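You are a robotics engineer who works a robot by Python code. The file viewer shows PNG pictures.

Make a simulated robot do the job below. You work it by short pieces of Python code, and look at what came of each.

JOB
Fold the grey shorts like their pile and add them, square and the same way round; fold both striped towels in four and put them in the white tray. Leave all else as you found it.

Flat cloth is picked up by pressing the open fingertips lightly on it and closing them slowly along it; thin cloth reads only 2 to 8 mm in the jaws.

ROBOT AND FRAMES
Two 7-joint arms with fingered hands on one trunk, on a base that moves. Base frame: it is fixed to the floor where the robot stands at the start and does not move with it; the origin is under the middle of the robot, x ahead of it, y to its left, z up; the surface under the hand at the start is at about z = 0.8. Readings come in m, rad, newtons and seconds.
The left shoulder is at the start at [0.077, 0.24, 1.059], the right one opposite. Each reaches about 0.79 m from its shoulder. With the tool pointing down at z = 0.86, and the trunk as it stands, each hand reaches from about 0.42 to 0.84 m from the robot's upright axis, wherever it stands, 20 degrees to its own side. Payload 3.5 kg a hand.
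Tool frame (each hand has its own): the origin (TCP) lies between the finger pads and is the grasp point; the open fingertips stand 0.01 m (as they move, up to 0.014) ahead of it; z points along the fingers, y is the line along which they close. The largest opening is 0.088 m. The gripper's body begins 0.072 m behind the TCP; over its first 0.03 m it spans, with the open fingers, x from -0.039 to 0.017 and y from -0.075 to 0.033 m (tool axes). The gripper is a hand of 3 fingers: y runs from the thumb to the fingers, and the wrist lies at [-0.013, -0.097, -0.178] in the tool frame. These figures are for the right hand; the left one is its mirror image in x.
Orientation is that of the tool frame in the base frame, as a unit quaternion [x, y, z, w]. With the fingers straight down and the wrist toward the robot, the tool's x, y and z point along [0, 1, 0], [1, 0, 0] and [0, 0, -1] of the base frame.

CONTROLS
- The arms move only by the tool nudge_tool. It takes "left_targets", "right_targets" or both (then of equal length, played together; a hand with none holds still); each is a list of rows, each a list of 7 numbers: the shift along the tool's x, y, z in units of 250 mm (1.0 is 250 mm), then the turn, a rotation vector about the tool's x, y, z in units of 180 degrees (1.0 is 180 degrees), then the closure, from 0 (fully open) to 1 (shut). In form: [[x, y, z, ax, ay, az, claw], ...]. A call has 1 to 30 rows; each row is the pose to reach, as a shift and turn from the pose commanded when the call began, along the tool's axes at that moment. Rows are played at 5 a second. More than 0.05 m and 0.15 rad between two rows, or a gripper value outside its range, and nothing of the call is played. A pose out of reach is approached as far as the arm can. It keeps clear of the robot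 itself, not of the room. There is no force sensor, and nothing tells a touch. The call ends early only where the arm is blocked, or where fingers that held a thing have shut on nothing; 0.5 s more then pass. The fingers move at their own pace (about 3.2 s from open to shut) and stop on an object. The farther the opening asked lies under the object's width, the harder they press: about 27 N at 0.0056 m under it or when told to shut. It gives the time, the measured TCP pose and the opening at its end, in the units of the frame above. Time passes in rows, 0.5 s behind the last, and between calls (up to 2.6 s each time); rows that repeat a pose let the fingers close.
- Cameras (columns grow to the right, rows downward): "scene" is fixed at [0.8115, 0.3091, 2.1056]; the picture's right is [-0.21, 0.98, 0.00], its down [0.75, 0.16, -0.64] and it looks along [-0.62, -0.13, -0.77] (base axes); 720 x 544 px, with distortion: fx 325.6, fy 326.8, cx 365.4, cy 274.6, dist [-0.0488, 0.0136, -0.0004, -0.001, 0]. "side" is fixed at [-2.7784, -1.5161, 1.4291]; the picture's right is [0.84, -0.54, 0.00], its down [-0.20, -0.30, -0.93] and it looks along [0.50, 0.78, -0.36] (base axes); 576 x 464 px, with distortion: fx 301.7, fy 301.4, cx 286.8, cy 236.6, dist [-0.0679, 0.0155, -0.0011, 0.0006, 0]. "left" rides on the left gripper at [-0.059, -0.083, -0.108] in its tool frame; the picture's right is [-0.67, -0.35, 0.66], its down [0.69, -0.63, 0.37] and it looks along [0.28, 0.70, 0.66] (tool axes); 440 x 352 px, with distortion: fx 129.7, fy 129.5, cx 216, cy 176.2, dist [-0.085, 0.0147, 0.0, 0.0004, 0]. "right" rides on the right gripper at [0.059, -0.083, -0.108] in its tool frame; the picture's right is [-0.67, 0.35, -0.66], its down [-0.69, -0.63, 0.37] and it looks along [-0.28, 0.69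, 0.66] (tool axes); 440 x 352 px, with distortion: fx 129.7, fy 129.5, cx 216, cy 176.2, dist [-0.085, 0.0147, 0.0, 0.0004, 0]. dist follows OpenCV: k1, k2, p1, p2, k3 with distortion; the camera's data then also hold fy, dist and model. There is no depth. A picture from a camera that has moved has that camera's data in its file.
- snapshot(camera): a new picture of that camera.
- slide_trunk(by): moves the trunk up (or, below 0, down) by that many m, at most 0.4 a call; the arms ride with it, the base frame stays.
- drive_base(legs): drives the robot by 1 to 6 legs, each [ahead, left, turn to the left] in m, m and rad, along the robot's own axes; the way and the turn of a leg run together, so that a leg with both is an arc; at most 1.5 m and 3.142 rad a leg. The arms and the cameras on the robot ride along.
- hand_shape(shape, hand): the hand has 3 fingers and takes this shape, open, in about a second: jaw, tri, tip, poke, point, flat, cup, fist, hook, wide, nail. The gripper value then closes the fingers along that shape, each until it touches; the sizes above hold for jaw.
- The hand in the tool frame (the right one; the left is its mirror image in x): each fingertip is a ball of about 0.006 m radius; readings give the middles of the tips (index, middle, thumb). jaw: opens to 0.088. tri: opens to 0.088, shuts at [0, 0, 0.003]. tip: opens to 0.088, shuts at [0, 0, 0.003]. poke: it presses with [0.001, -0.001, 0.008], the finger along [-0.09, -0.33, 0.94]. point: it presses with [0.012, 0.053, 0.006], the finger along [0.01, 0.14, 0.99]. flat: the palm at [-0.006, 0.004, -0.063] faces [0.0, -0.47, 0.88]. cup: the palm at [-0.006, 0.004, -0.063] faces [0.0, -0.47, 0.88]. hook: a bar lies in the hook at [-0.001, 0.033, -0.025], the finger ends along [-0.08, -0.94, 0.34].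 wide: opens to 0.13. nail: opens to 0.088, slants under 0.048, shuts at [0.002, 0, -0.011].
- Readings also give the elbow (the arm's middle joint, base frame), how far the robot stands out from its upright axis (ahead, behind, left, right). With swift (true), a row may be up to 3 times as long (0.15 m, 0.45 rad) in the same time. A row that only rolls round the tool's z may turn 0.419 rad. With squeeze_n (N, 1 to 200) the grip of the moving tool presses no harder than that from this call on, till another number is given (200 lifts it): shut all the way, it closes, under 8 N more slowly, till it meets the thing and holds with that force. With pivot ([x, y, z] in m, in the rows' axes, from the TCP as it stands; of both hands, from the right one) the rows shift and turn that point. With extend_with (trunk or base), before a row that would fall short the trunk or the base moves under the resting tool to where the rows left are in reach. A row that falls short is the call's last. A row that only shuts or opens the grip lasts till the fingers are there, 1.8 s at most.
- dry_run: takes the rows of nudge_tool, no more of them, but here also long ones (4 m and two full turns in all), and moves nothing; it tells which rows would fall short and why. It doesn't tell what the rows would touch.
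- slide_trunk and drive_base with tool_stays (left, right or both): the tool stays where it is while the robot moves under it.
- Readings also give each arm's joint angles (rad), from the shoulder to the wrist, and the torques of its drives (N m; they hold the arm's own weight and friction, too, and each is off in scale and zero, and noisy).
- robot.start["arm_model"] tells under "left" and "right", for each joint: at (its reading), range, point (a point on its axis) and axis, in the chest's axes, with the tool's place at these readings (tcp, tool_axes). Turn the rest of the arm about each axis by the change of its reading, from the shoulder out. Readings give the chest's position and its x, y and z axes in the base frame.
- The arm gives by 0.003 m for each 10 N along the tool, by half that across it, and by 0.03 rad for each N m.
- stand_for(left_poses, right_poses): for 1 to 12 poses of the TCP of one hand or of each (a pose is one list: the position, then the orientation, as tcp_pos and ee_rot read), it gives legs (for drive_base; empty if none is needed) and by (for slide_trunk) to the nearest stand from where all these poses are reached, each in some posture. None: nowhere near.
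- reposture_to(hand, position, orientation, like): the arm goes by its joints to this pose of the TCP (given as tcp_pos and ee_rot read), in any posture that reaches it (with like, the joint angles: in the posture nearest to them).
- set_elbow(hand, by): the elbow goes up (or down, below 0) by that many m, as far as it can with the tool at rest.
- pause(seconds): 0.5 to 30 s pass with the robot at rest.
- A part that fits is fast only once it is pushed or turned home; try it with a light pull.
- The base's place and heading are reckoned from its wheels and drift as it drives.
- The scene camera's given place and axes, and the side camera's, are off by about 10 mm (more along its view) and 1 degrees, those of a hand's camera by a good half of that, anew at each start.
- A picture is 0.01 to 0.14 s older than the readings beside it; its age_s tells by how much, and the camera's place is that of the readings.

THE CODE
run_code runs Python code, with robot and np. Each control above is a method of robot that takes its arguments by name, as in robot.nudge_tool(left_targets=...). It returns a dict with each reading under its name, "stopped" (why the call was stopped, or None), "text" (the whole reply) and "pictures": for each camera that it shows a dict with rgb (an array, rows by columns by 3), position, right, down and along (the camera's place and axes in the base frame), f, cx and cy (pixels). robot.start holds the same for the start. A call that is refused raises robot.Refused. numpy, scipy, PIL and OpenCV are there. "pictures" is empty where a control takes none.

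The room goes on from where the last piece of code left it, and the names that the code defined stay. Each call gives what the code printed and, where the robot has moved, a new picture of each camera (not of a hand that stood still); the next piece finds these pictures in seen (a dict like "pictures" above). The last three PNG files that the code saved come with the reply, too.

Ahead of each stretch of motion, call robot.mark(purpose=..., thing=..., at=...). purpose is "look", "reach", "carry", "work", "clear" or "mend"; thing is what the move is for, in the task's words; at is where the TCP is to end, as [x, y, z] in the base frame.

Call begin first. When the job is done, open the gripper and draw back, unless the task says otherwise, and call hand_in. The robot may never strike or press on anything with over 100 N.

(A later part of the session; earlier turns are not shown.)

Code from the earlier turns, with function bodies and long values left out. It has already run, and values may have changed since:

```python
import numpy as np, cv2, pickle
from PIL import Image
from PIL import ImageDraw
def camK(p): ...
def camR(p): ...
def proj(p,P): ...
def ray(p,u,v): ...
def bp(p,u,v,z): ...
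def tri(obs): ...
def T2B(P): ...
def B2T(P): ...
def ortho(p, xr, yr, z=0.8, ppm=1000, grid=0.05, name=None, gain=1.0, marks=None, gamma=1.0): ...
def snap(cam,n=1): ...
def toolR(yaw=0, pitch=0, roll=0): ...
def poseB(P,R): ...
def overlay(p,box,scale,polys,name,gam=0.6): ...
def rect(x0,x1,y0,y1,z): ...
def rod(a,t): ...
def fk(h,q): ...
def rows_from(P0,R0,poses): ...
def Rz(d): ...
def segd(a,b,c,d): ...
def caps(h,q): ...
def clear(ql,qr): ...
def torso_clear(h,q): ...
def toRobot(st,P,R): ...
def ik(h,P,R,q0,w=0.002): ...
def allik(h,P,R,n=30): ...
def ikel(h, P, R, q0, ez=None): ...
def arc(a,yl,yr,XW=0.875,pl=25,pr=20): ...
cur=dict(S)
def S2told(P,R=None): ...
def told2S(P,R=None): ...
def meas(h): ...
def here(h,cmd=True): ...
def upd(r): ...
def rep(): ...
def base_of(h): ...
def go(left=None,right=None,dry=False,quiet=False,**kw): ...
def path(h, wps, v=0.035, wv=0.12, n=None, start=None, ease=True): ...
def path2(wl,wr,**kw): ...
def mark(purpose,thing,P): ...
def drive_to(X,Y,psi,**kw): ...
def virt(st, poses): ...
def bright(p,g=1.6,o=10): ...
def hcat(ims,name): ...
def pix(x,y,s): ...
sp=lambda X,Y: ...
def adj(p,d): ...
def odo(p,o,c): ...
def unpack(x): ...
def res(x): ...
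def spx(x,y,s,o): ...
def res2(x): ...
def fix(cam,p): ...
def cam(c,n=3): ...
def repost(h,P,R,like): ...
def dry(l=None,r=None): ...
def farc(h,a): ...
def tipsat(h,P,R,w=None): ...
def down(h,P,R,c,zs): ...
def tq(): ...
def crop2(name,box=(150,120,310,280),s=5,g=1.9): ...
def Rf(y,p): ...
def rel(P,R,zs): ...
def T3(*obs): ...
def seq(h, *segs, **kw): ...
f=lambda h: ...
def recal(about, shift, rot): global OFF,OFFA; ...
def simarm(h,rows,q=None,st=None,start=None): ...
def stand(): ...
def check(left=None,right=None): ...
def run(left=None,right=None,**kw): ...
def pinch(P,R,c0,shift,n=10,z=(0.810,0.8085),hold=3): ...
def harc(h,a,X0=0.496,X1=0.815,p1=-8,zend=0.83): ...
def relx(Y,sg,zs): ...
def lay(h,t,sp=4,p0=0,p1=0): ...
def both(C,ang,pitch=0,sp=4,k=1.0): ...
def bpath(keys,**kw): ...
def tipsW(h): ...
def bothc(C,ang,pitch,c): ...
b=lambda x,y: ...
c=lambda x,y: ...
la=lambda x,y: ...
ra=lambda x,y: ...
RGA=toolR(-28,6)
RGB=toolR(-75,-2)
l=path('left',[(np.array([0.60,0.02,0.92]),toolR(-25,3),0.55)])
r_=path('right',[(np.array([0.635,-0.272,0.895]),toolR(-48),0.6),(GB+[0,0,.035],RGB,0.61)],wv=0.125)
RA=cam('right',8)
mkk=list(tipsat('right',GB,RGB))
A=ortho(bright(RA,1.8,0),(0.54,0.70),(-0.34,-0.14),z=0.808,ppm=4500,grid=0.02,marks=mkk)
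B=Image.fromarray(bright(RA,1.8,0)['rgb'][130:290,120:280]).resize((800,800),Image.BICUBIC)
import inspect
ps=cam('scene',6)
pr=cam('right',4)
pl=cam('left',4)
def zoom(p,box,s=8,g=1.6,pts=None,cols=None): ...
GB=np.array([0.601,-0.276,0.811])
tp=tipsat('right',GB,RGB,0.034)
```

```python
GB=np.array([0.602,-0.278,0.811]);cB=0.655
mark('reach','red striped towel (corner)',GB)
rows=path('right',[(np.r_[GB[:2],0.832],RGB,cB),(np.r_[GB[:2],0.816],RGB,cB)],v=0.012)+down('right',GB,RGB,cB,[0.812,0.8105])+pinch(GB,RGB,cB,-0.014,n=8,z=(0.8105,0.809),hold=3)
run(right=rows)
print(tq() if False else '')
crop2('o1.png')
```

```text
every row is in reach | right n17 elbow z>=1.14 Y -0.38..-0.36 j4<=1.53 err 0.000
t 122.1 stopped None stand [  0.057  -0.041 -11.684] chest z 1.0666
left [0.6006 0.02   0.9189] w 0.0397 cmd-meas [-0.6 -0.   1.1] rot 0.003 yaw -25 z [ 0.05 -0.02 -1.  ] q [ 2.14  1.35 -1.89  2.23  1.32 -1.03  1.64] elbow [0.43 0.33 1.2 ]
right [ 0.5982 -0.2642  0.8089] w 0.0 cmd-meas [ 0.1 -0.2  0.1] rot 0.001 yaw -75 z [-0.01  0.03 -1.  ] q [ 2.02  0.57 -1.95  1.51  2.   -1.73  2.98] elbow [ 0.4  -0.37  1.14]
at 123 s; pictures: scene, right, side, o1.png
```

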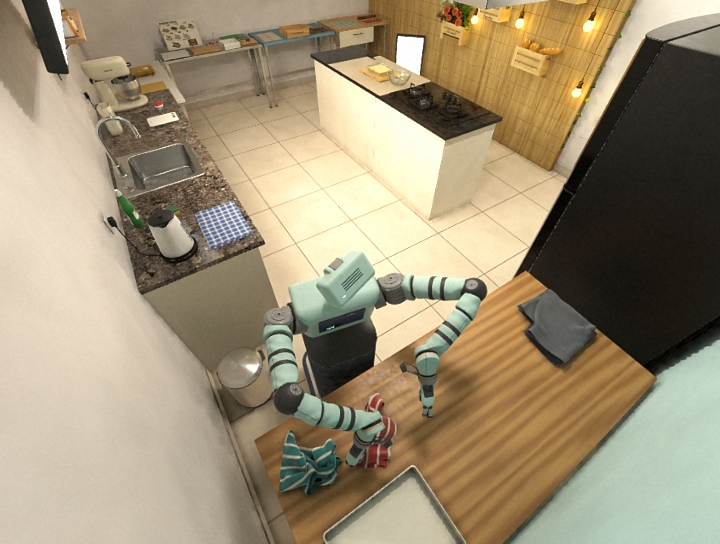

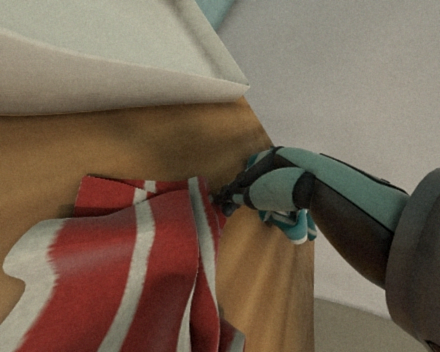

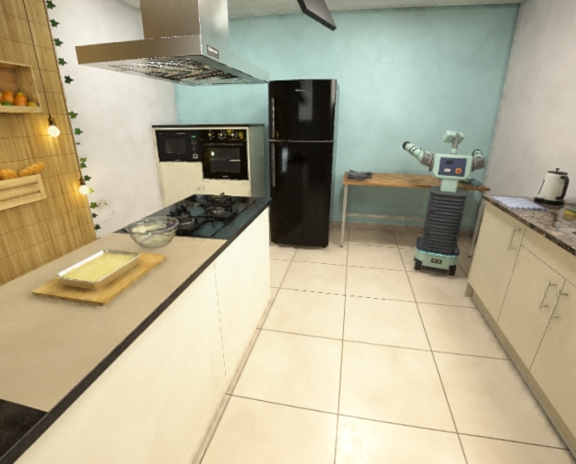

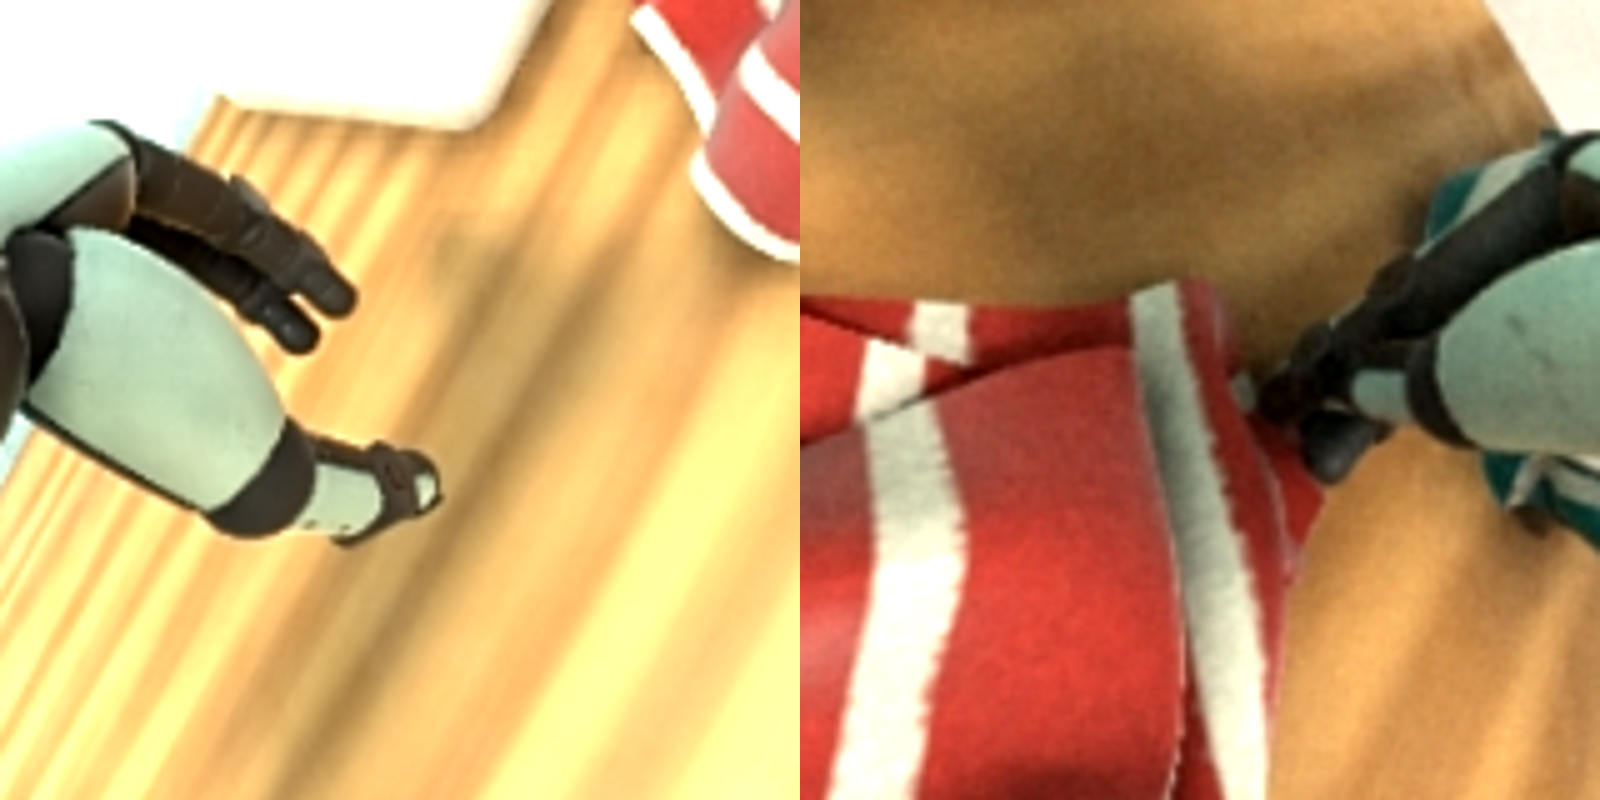

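```python
pr2=cam('right',5);pl2=cam('left',5)
P,R=here('right',False);tp=tipsat('right',P,R);print(tp);print(cur['right_fingertips'])
hcat([zoom(pr2,(180,165,260,245),10,2.2),zoom(pl2,(290,45,370,125),10,1.2)],'o1.png')
print({k:v for k,v in cur.items() if 'right' in k})
```

```text
[[ 0.60364852 -0.26166068  0.80643228]
 [ 0.58836968 -0.26298027  0.80703714]
 [ 0.59875949 -0.27006829  0.80789843]]
[[0.0059, -0.001, 0.0025], [-0.0092, -0.0037, 0.002], [-0.001, 0.0058, 0.0008]]
{'right_tcp_pos': [0.607, 0.2295, 0.8089], 'right_ee_rot': [0.868, 0.497, -0.009, -0.015], 'right_width': 0.0, 'right_shape': 'jaw', 'right_fingertips': [[0.0059, -0.001, 0.0025], [-0.0092, -0.0037, 0.002], [-0.001, 0.0058, 0.0008]], 'right_joint angles': [2.019, 0.574, -1.953, 1.511, 1.995, -1.73, 2.983], 'right_joint torques': [12.59, 3.83, 3.66, -1.03, -0.09, -0.03, 0.1], 'right_elbow': [0.538, 0.015, 1.141], "right joints allow a turn about the tool's z of": [0.524, -1.745]}
at 126 s; pictures: o1.png
```

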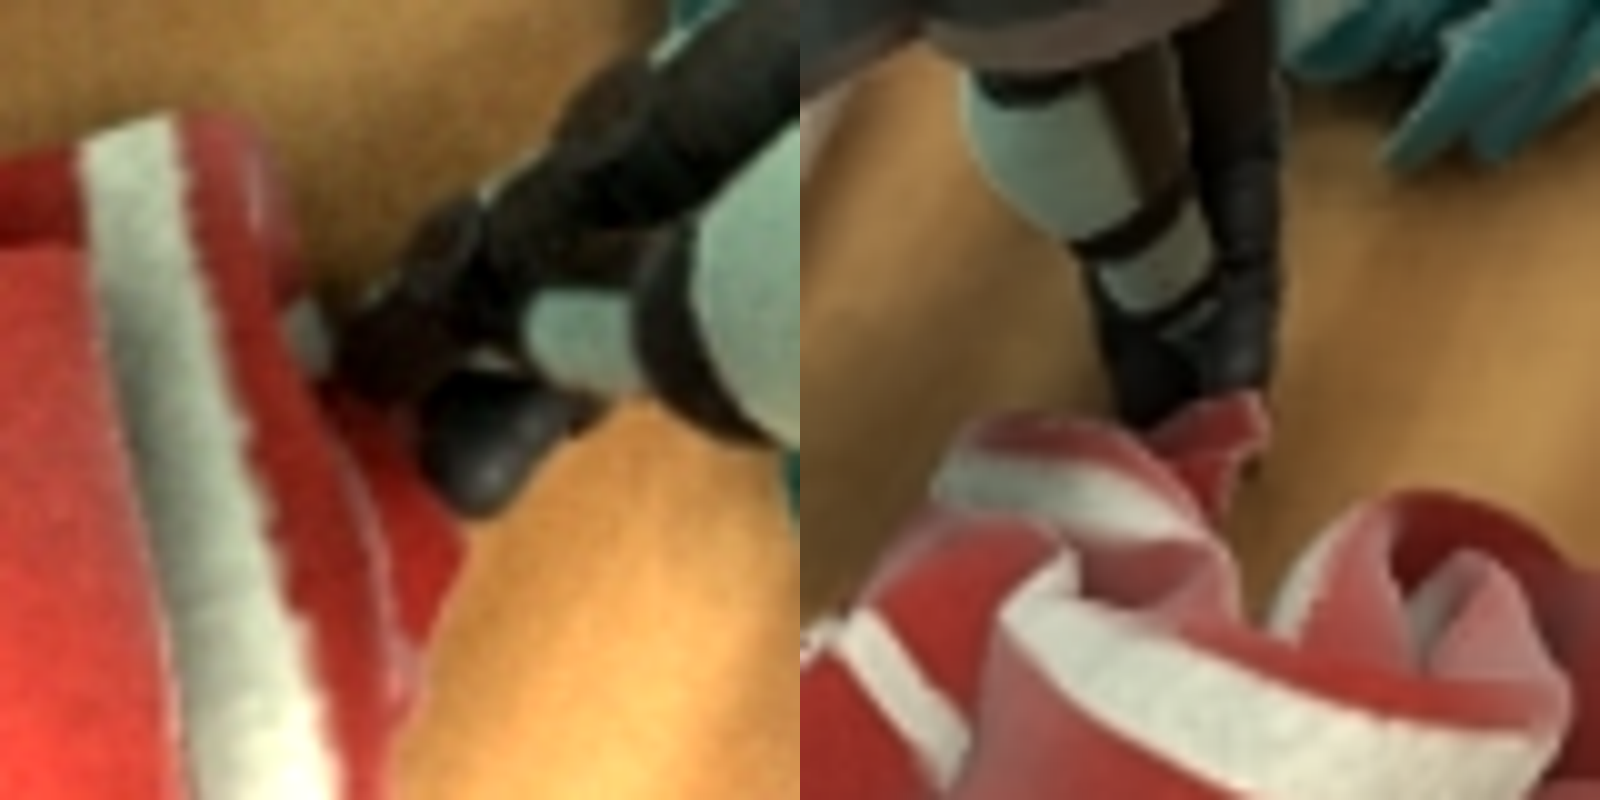

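```python
P,R=here('right')
mark('carry','red striped towel (corner)',P+[0,-0.004,0.026])
run(right=path('right',[(P+[0,-0.004,0.026],R,1)],v=0.008))
pr2=cam('right',5);pl2=cam('left',5)
print(cur['right_fingertips'])
hcat([zoom(pr2,(170,165,260,255),9,2.2),zoom(pl2,(290,45,380,135),9,1.2)],'o1.png')
```

```text
every row is in reach | right n4 elbow z>=1.14 Y -0.37..-0.37 j4<=1.54 err 0.000
t 127.6 stopped None stand [  0.057  -0.041 -11.684] chest z 1.0666
left [0.6004 0.02   0.919 ] w 0.0397 cmd-meas [-0.4 -0.   1. ] rot 0.003 yaw -25 z [ 0.05 -0.02 -1.  ] q [ 2.14  1.35 -1.89  2.23  1.32 -1.03  1.64] elbow [0.43 0.33 1.2 ]
right [ 0.5985 -0.2683  0.8339] w 0.0 cmd-meas [-0.1 -0.2  1.1] rot 0.003 yaw -75 z [-0.01  0.03 -1.  ] q [ 2.07  0.61 -1.95  1.54  2.04 -1.76  2.97] elbow [ 0.39 -0.37  1.16]
[[0.0071, 0.0012, 0.0021], [-0.0086, -0.0033, -0.0002], [-0.0007, 0.0067, -0.0002]]
at 129 s; pictures: scene, right, side, o1.png
```

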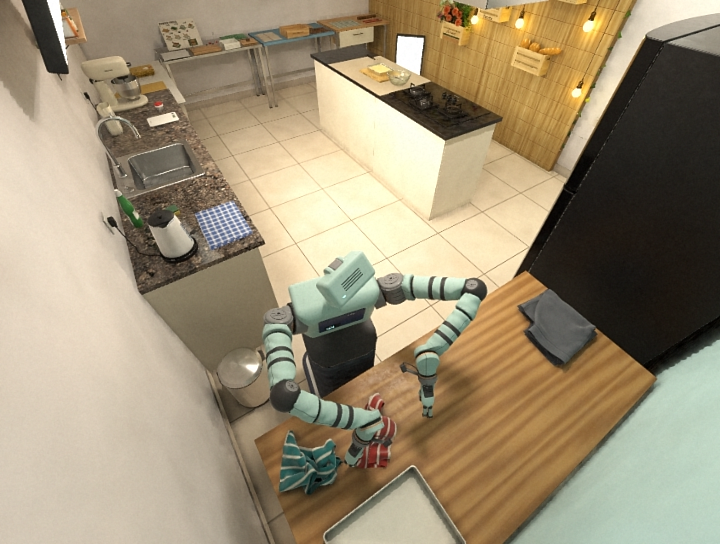

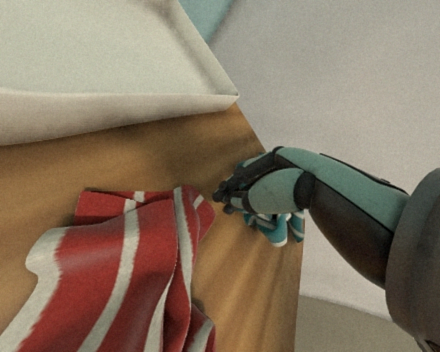

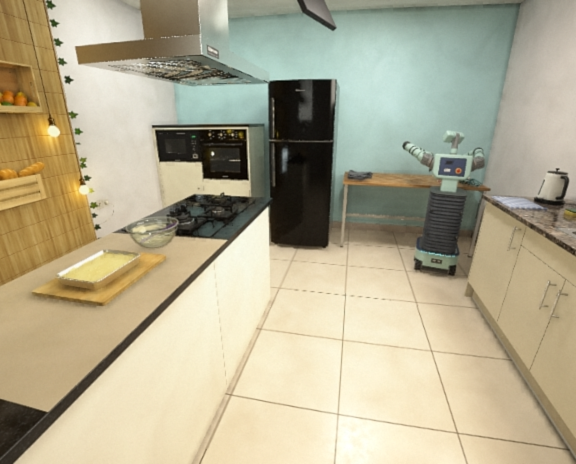

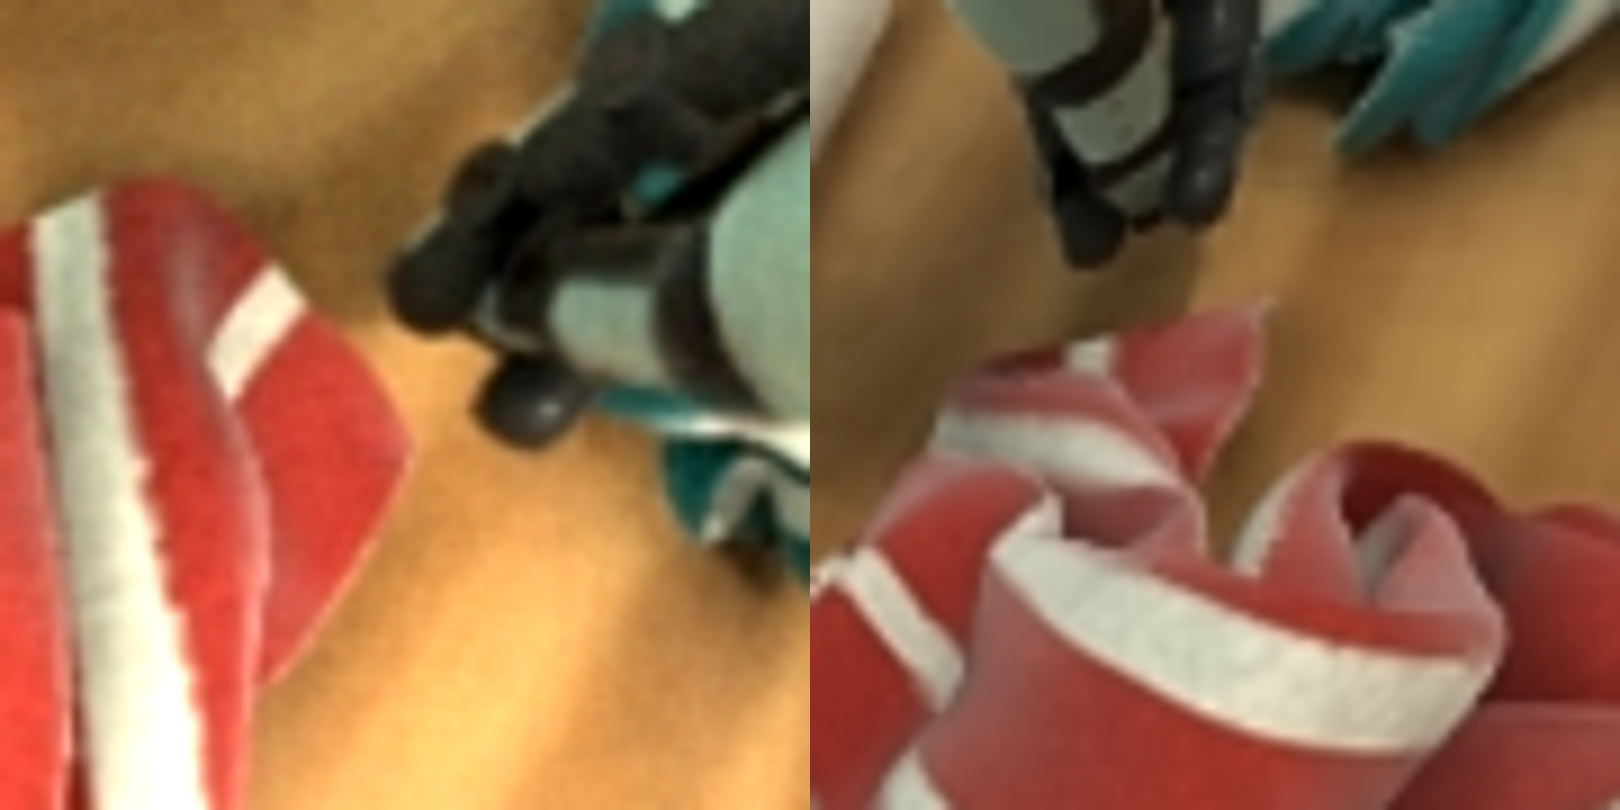

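```python
oR=np.array([170,165]);oL=np.array([290,45])
print('corner',T3((pr2,spx(412,442,9,oR)),(pl2,spx(1270-810,302,9,oL))))
print('stripe end a',T3((pr2,spx(307,303,9,oR)),(pl2,spx(1112-810,338,9,oL))))
print('stripe end b',T3((pr2,spx(277,266,9,oR)),(pl2,spx(1068-810,345,9,oL))))
print('left tips',cur['left_fingertips'],cur['left_width'])
a=ortho(bright(pr2,2.0),(0.54,0.68),(-0.33,-0.19),z=0.806,ppm=5000,grid=0.01)
b=ortho(bright(pl2,1.2),(0.54,0.68),(-0.33,-0.19),z=0.806,ppm=5000,grid=0.01)
hcat([a,b],'o1.png')
for yw,pt in((-75,5),(-70,5),(-60,5)):
    check(right=path('right',[(np.array([0.6,-0.272,0.807]),toolR(yw,pt),0.6)],v=0.008))
```

```text
corner (array([ 0.5833, -0.2757,  0.8031]), [array([-0.9,  0.1]), array([ 0.4, -0.7])])
stripe end a (array([ 0.6097, -0.2716,  0.8064]), [array([-1.2,  0.1]), array([ 0.5, -0.8])])
stripe end b (array([ 0.6169, -0.2687,  0.8094]), [array([-1.3,  0.1]), array([ 0.5, -0.9])])
left tips [[-0.0045, 0.0257, 0.0037], [0.0096, 0.0262, 0.0042], [-0.0005, -0.0278, 0.0026]] 0.0397
every row is in reach | right n5 elbow z>=1.16 Y -0.37..-0.32 j4<=1.53 err 0.000
every row is in reach | right n5 elbow z>=1.15 Y -0.37..-0.34 j4<=1.55 err 0.000
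every row is in reach | right n5 elbow z>=1.14 Y -0.38..-0.38 j4<=1.65 err 0.000
at 129 s; pictures: scene, side, o1.png
```

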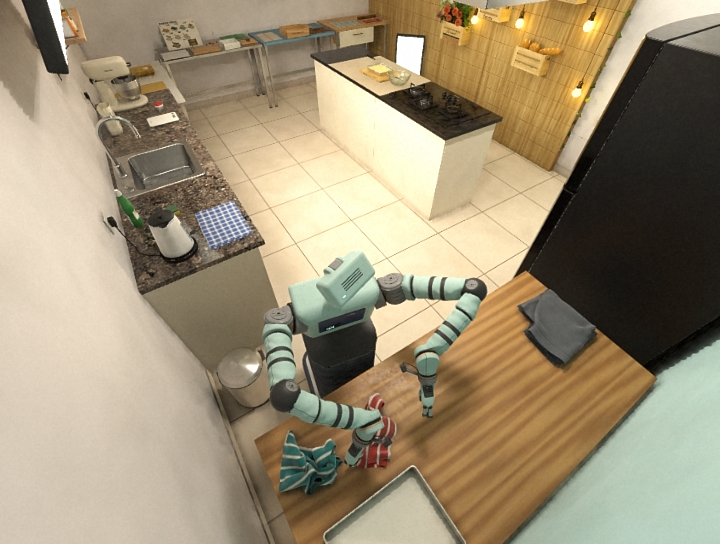

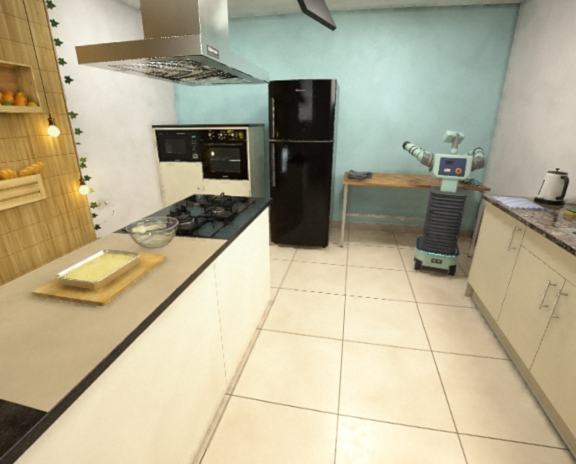

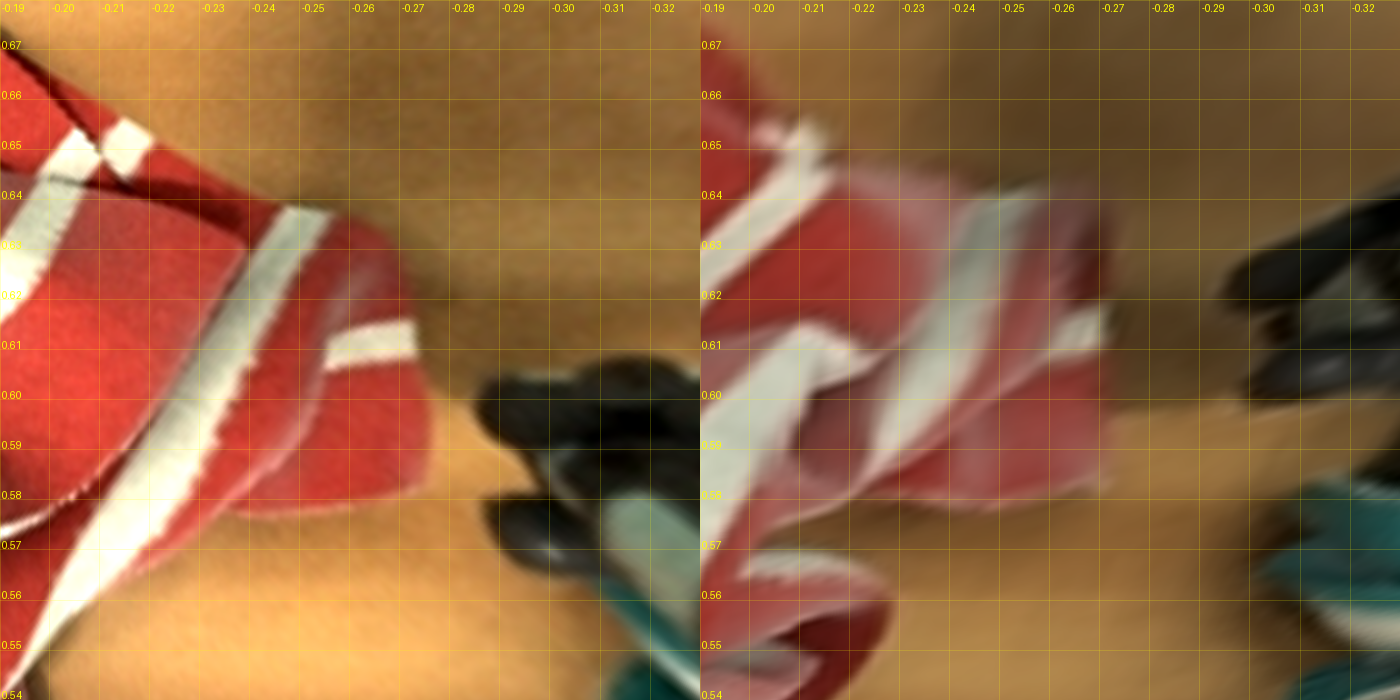

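```python
GB=np.array([0.5947,-0.268,0.807]);cB=0.66;RGB=toolR(-75,1.5)
mark('mend','red striped towel (corner)',GB)
P,R=here('right')
rows=[(P+(np.r_[GB[:2],0.826]-P)*t,toolR(-75,-2+3.5*t),cB) for t in (0.2,0.4,0.6,0.8,1.0)]+down('right',GB,RGB,cB,[0.820,0.814,0.810,0.8075])
run(right=rows)
print(cur['right_fingertips'])
pr2=cam('right',3);pl2=cam('left',3)
hcat([zoom(pr2,(170,165,260,255),9,2.2),zoom(pl2,(290,45,380,135),9,1.2)],'o1.png')
```

```text
every row is in reach | right n9 elbow z>=1.16 Y -0.37..-0.34 j4<=1.54 err 0.000
t 131.4 stopped None stand [  0.056  -0.041 -11.684] chest z 1.0665
left [0.5996 0.0205 0.9193] w 0.0397 cmd-meas [ 0.4 -0.5  0.7] rot 0.004 yaw -25 z [ 0.05 -0.02 -1.  ] q [ 2.14  1.35 -1.89  2.23  1.32 -1.03  1.64] elbow [0.43 0.33 1.2 ]
right [ 0.5945 -0.2669  0.8104] w 0.0314 cmd-meas [ 0.2 -1.1 -2.9] rot 0.001 yaw -75 z [ 0.01 -0.02 -1.  ] q [ 2.06  0.54 -2.01  1.52  2.01 -1.73  3.02] elbow [ 0.4  -0.36  1.15]
[[0.005, 0.0201, 0.002], [-0.009, 0.0222, 0.0032], [-0.0008, -0.0211, 0.002]]
at 132 s; pictures: scene, right, side, o1.png
```

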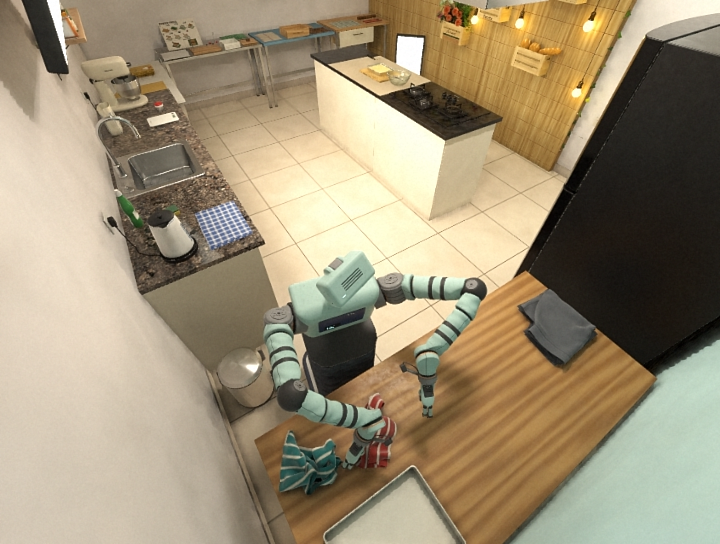

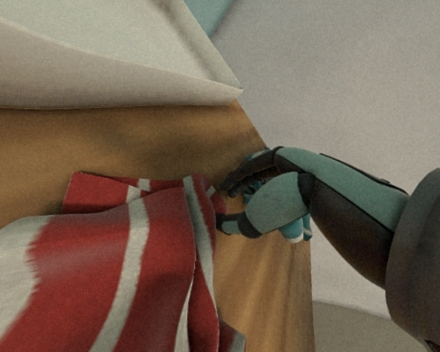

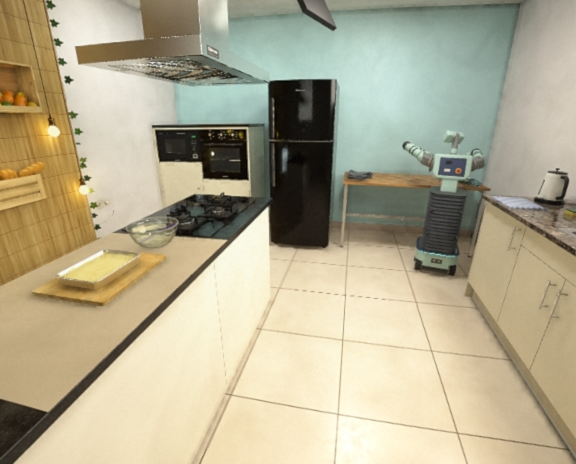

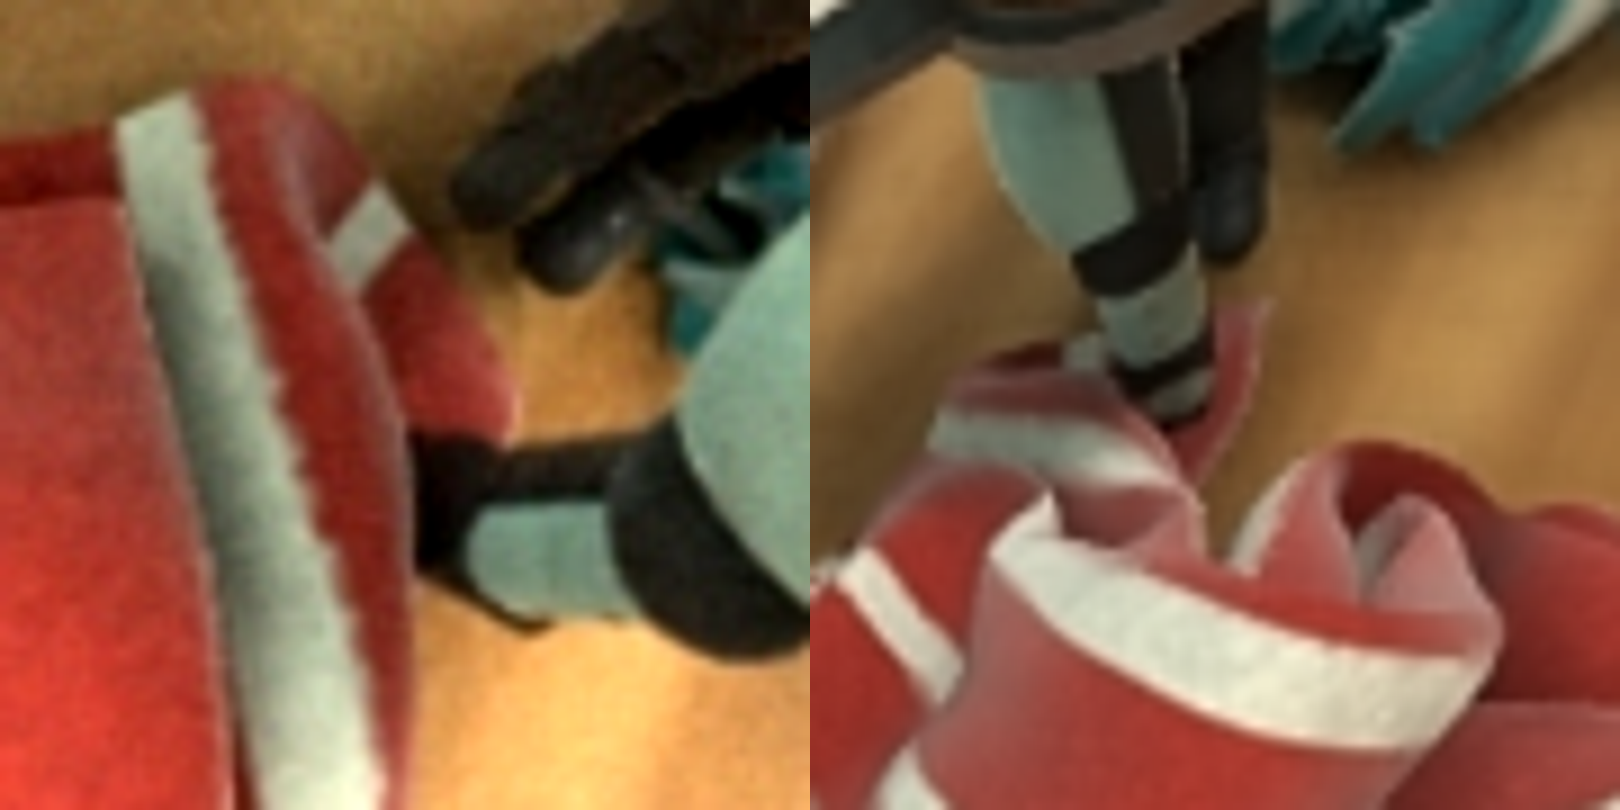

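```python
run(right=pinch(GB,RGB,cB,-0.014,n=9,z=(0.8078,0.8075),hold=3))
print(cur['right_fingertips'])
pr2=cam('right',3);pl2=cam('left',3)
hcat([zoom(pr2,(170,165,260,255),9,2.2),zoom(pl2,(290,45,380,135),9,1.2)],'o1.png')
```

```text
every row is in reach | right n12 elbow z>=1.16 Y -0.34..-0.32 j4<=1.52 err 0.000
t 134.3 stopped None stand [  0.057  -0.041 -11.684] chest z 1.0671
left [0.6002 0.0203 0.9192] w 0.0397 cmd-meas [-0.2 -0.3  0.8] rot 0.003 yaw -25 z [ 0.05 -0.02 -1.  ] q [ 2.14  1.35 -1.89  2.22  1.32 -1.03  1.64] elbow [0.43 0.33 1.2 ]
right [ 0.5918 -0.2545  0.809 ] w 0.0045 cmd-meas [-0.7  0.  -1.5] rot 0.003 yaw -75 z [ 0.01 -0.03 -1.  ] q [ 2.11  0.48 -2.08  1.52  2.05 -1.67  3.02] elbow [ 0.4  -0.34  1.16]
[[0.0053, 0.0064, 0.0027], [-0.0094, 0.0083, 0.0017], [-0.0001, -0.0041, 0.0006]]
at 134 s; pictures: scene, right, side, o1.png
```

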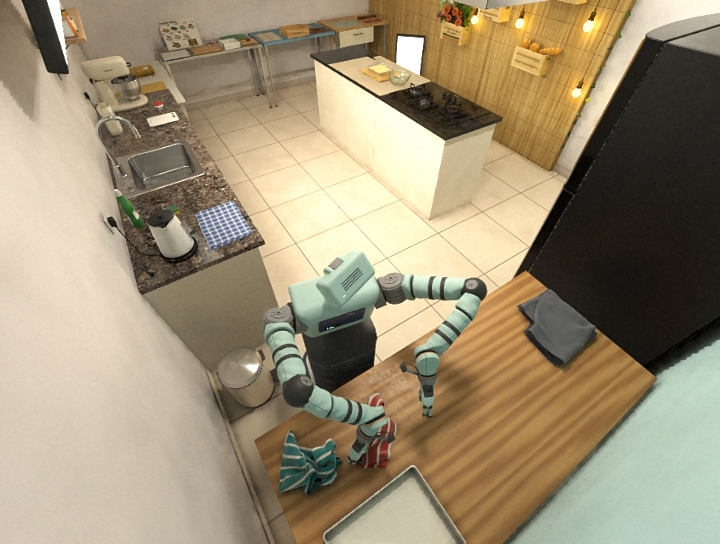

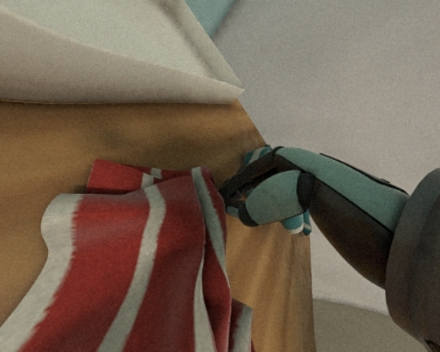

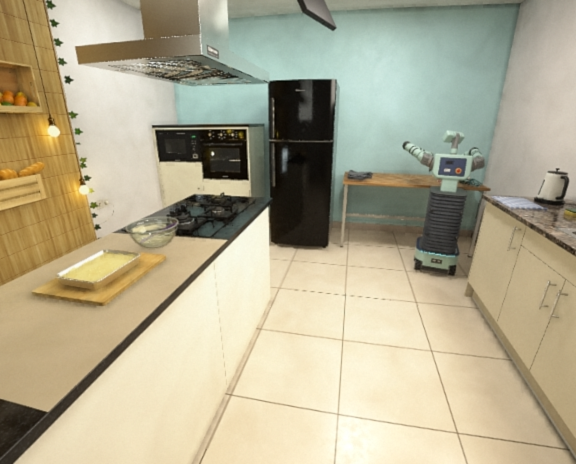

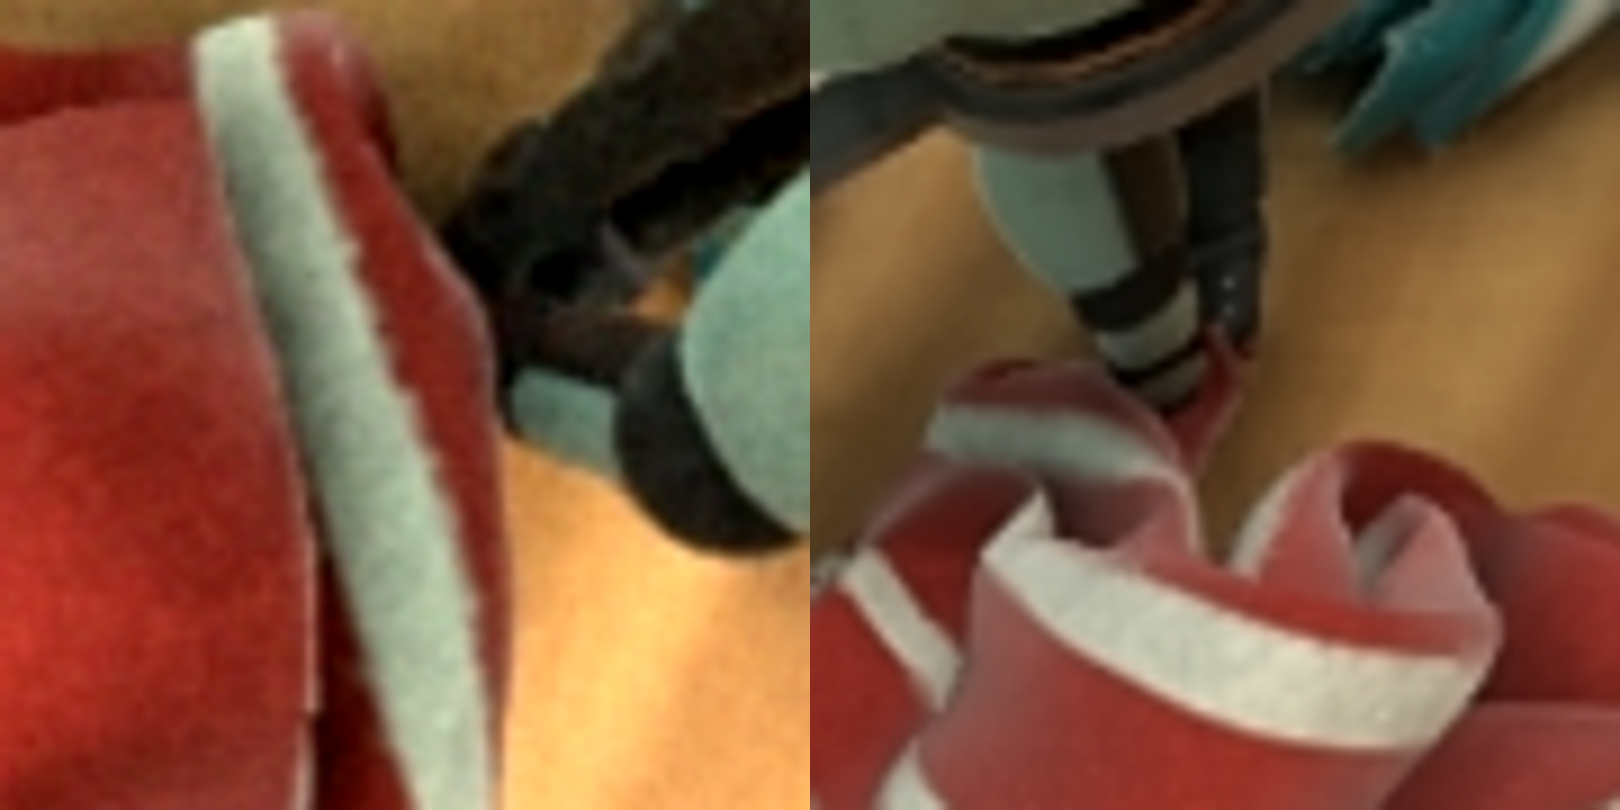

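```python
P,R=here('right')
rr=path('right',[(P+[0,-0.012,0.02],toolR(-68,1.5),1),(np.array([0.592,-0.295,0.85]),toolR(12,0),1)],v=0.02,wv=0.115)
Pl,Rl=here('left')
ll=path('left',[(np.array([0.635,-0.125,0.875]),RGA,0.55)],v=0.025)
n=len(rr);ll=[(Pl,Rl,0.55)]*max(0,n+2-len(ll))+ll
mark('reach','red striped towel (second corner)',[0.635,-0.125,0.875])
run(ll,rr)
print(cur['right_fingertips'])
pr2=cam('right',4);pl2=cam('left',4)
hcat([Image.fromarray(bright(pl2,1.4)['rgb']).resize((880,704),Image.BICUBIC),Image.fromarray(bright(pr2,1.8)['rgb']).resize((880,704),Image.BICUBIC)],'o2.png')
```

```text
every row is in reach | left n18 elbow z>=1.16 Y 0.20..0.33 j4<=2.23 err 0.000 | right n16 elbow z>=1.17 Y -0.50..-0.34 j4<=1.94 err 0.000
t 139.0 stopped None stand [  0.057  -0.043 -11.689] chest z 1.0667
left [ 0.6358 -0.1254  0.8747] w 0.0397 cmd-meas [-0.8  0.4  0.3] rot 0.005 yaw -28 z [ 0.09 -0.05 -0.99] q [ 2.03  0.85 -1.82  1.85  1.21 -1.03  1.81] elbow [0.49 0.2  1.16]
right [ 0.5915 -0.2953  0.8492] w 0.0018 cmd-meas [0.5 0.3 0.8] rot 0.005 yaw 12 z [ 0.  0. -1.] q [ 1.97  1.12 -1.9   1.91  1.28 -0.76  1.32] elbow [ 0.31 -0.5   1.16]
[[0.0044, 0.0067, 0.003], [-0.01, 0.0059, 0.0016], [0.0017, -0.0047, 0.0008]]
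at 139 s; pictures: scene, right, left, side, o2.png
```

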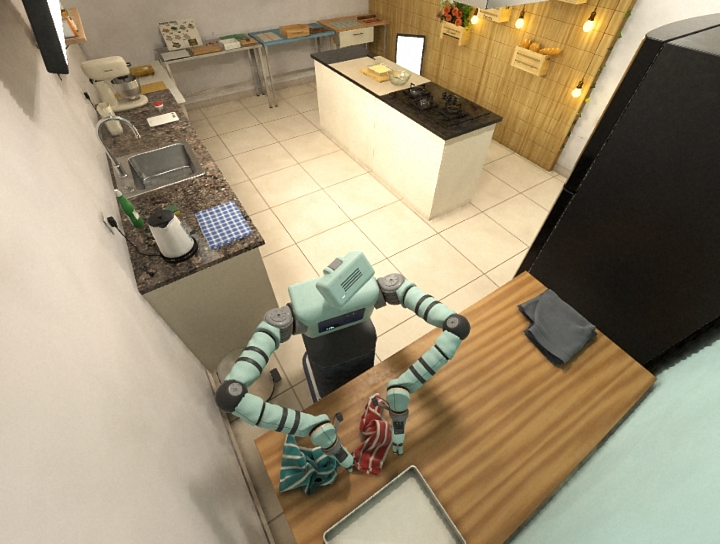

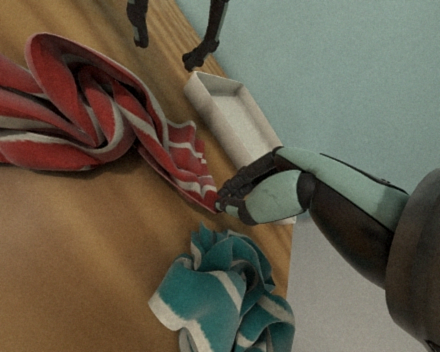

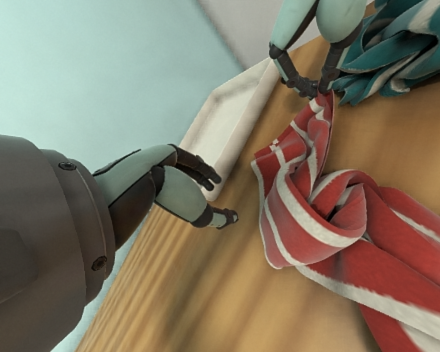

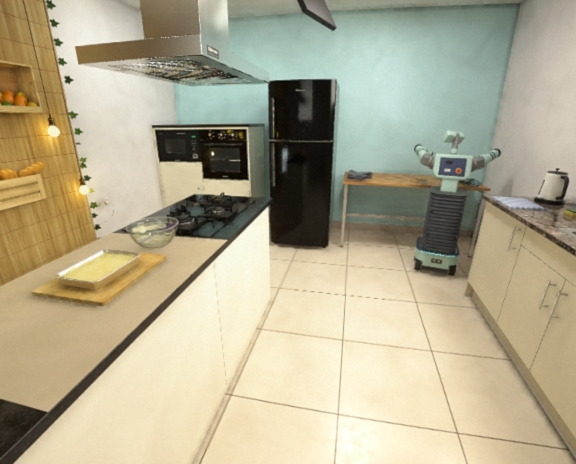

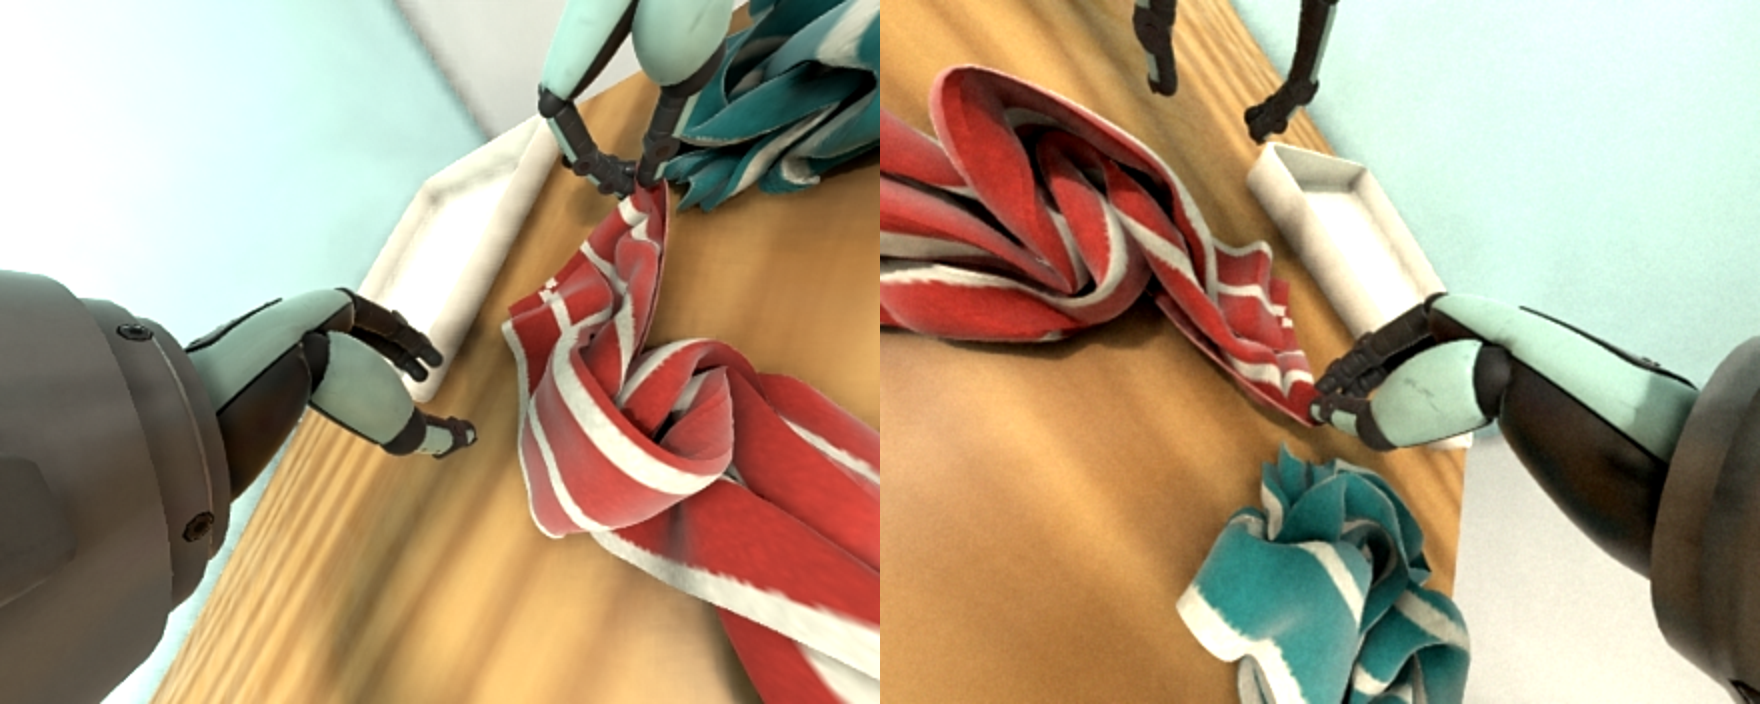

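```python
prT1,plT1=pr2,pl2
ps2=cam('scene',6)
hcat([zoom(pl2,(235,115,315,195),9,1.3),zoom(pr2,(150,105,230,185),9,1.9),zoom(ps2,(350,440,400,490),9,1.3)],'o1.png')
```

```text
at 139 s; pictures: o1.png
```

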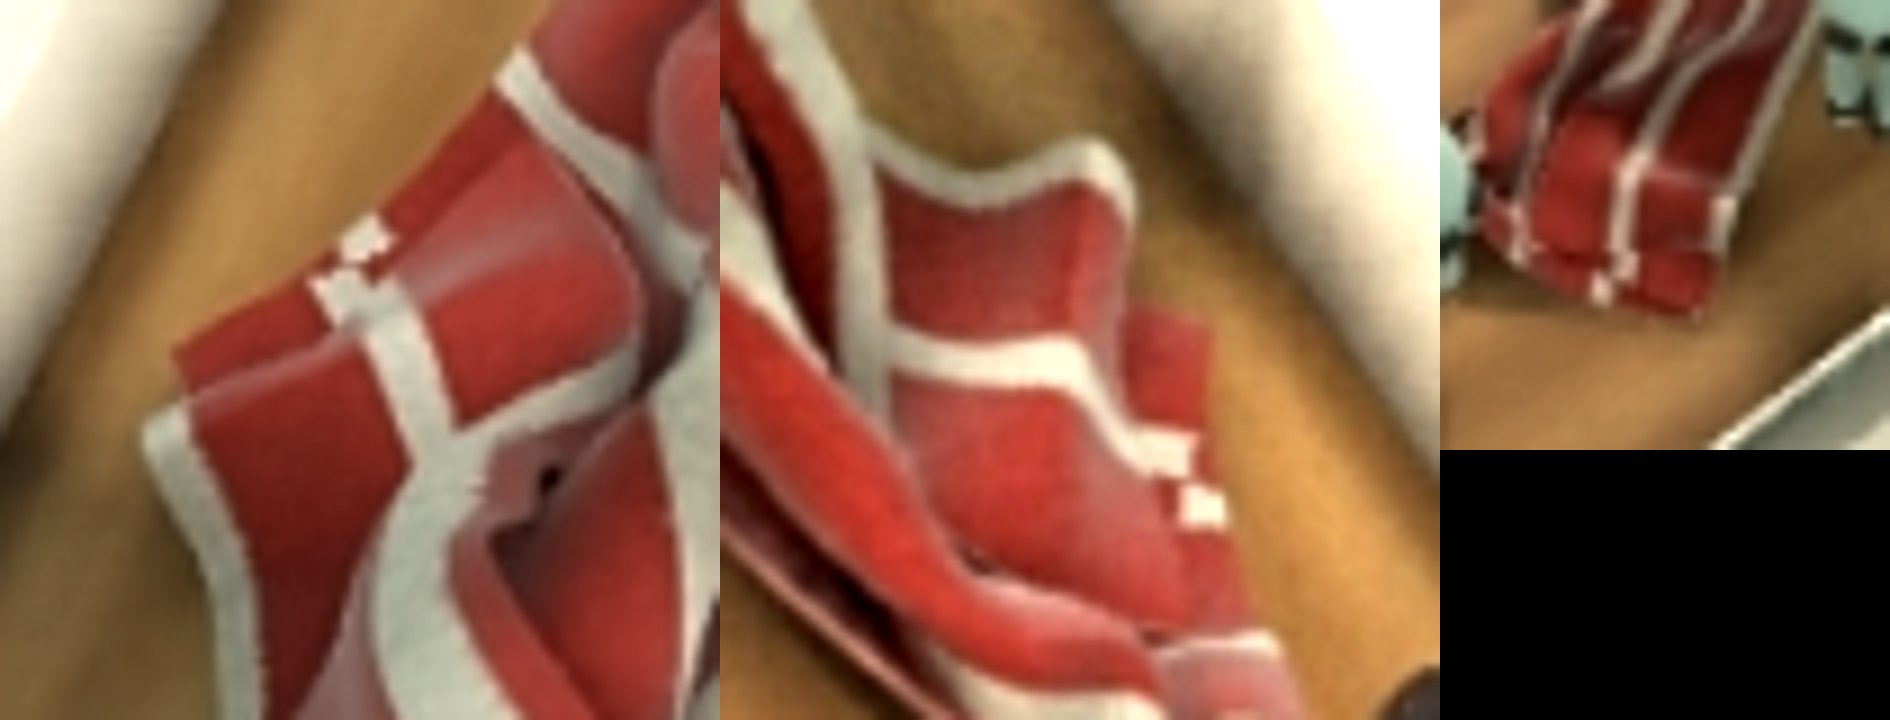

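```python
oL=np.array([235,115]);oR=np.array([150,105]);oS=np.array([350,440])
L=lambda x,y:(pl2,spx(x,y,9,oL));Rr=lambda x,y:(pr2,spx(x-720,y,9,oR));S=lambda x,y:(ps2,spx(x-1440,y,9,oS))
print('hump top at white edge',T3(L(143,432),Rr(1095,140),S(1733,203)))
print('hump at stripe (A side)',T3(L(362,320),Rr(1075,340),S(1652,158)))
print('lower tip',T3(L(172,352),Rr(1213,320),S(1703,318)))
print('valley white edge',T3(L(210,580),Rr(985,172)))
print('white sq outer',T3(L(368,237),Rr(1203,505),S(1603,290)))
print('white sq inner',T3(L(338,290),Rr(1170,448),S(1626,266)))
a=ortho(bright(ps2,1.5),(0.56,0.70),(-0.27,-0.10),z=0.818,ppm=4000,grid=0.01)
b=ortho(bright(pl2,1.2),(0.56,0.70),(-0.27,-0.10),z=0.818,ppm=4000,grid=0.01)
hcat([a,b],'o1.png')
```

```text
hump top at white edge (array([ 0.6568, -0.1894,  0.8321]), [array([0.6, 1.4]), array([ 1.2, -0.8]), array([-0.4,  0.1])])
hump at stripe (A side) (array([ 0.6268, -0.2125,  0.8319]), [array([0.6, 2.1]), array([-0.6, -4.5]), array([-1.7,  1.2])])
lower tip (array([ 0.6811, -0.2183,  0.8104]), [array([0.2, 0.4]), array([ 0.2, -0.4]), array([-0.2,  0.1])])
valley white edge (array([ 0.6544, -0.1775,  0.8065]), [array([-0.6, -0.6]), array([-0.8,  0.2])])
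white sq outer (array([ 0.6514, -0.2459,  0.8086]), [array([0.1, 0.8]), array([ 0.4, -0.8]), array([-0.5,  0.1])])
white sq inner (array([ 0.6504, -0.234 ,  0.8107]), [array([0.6, 0.3]), array([ 0. , -1.1]), array([-0.3,  0.3])])
at 139 s; pictures: o1.png
```

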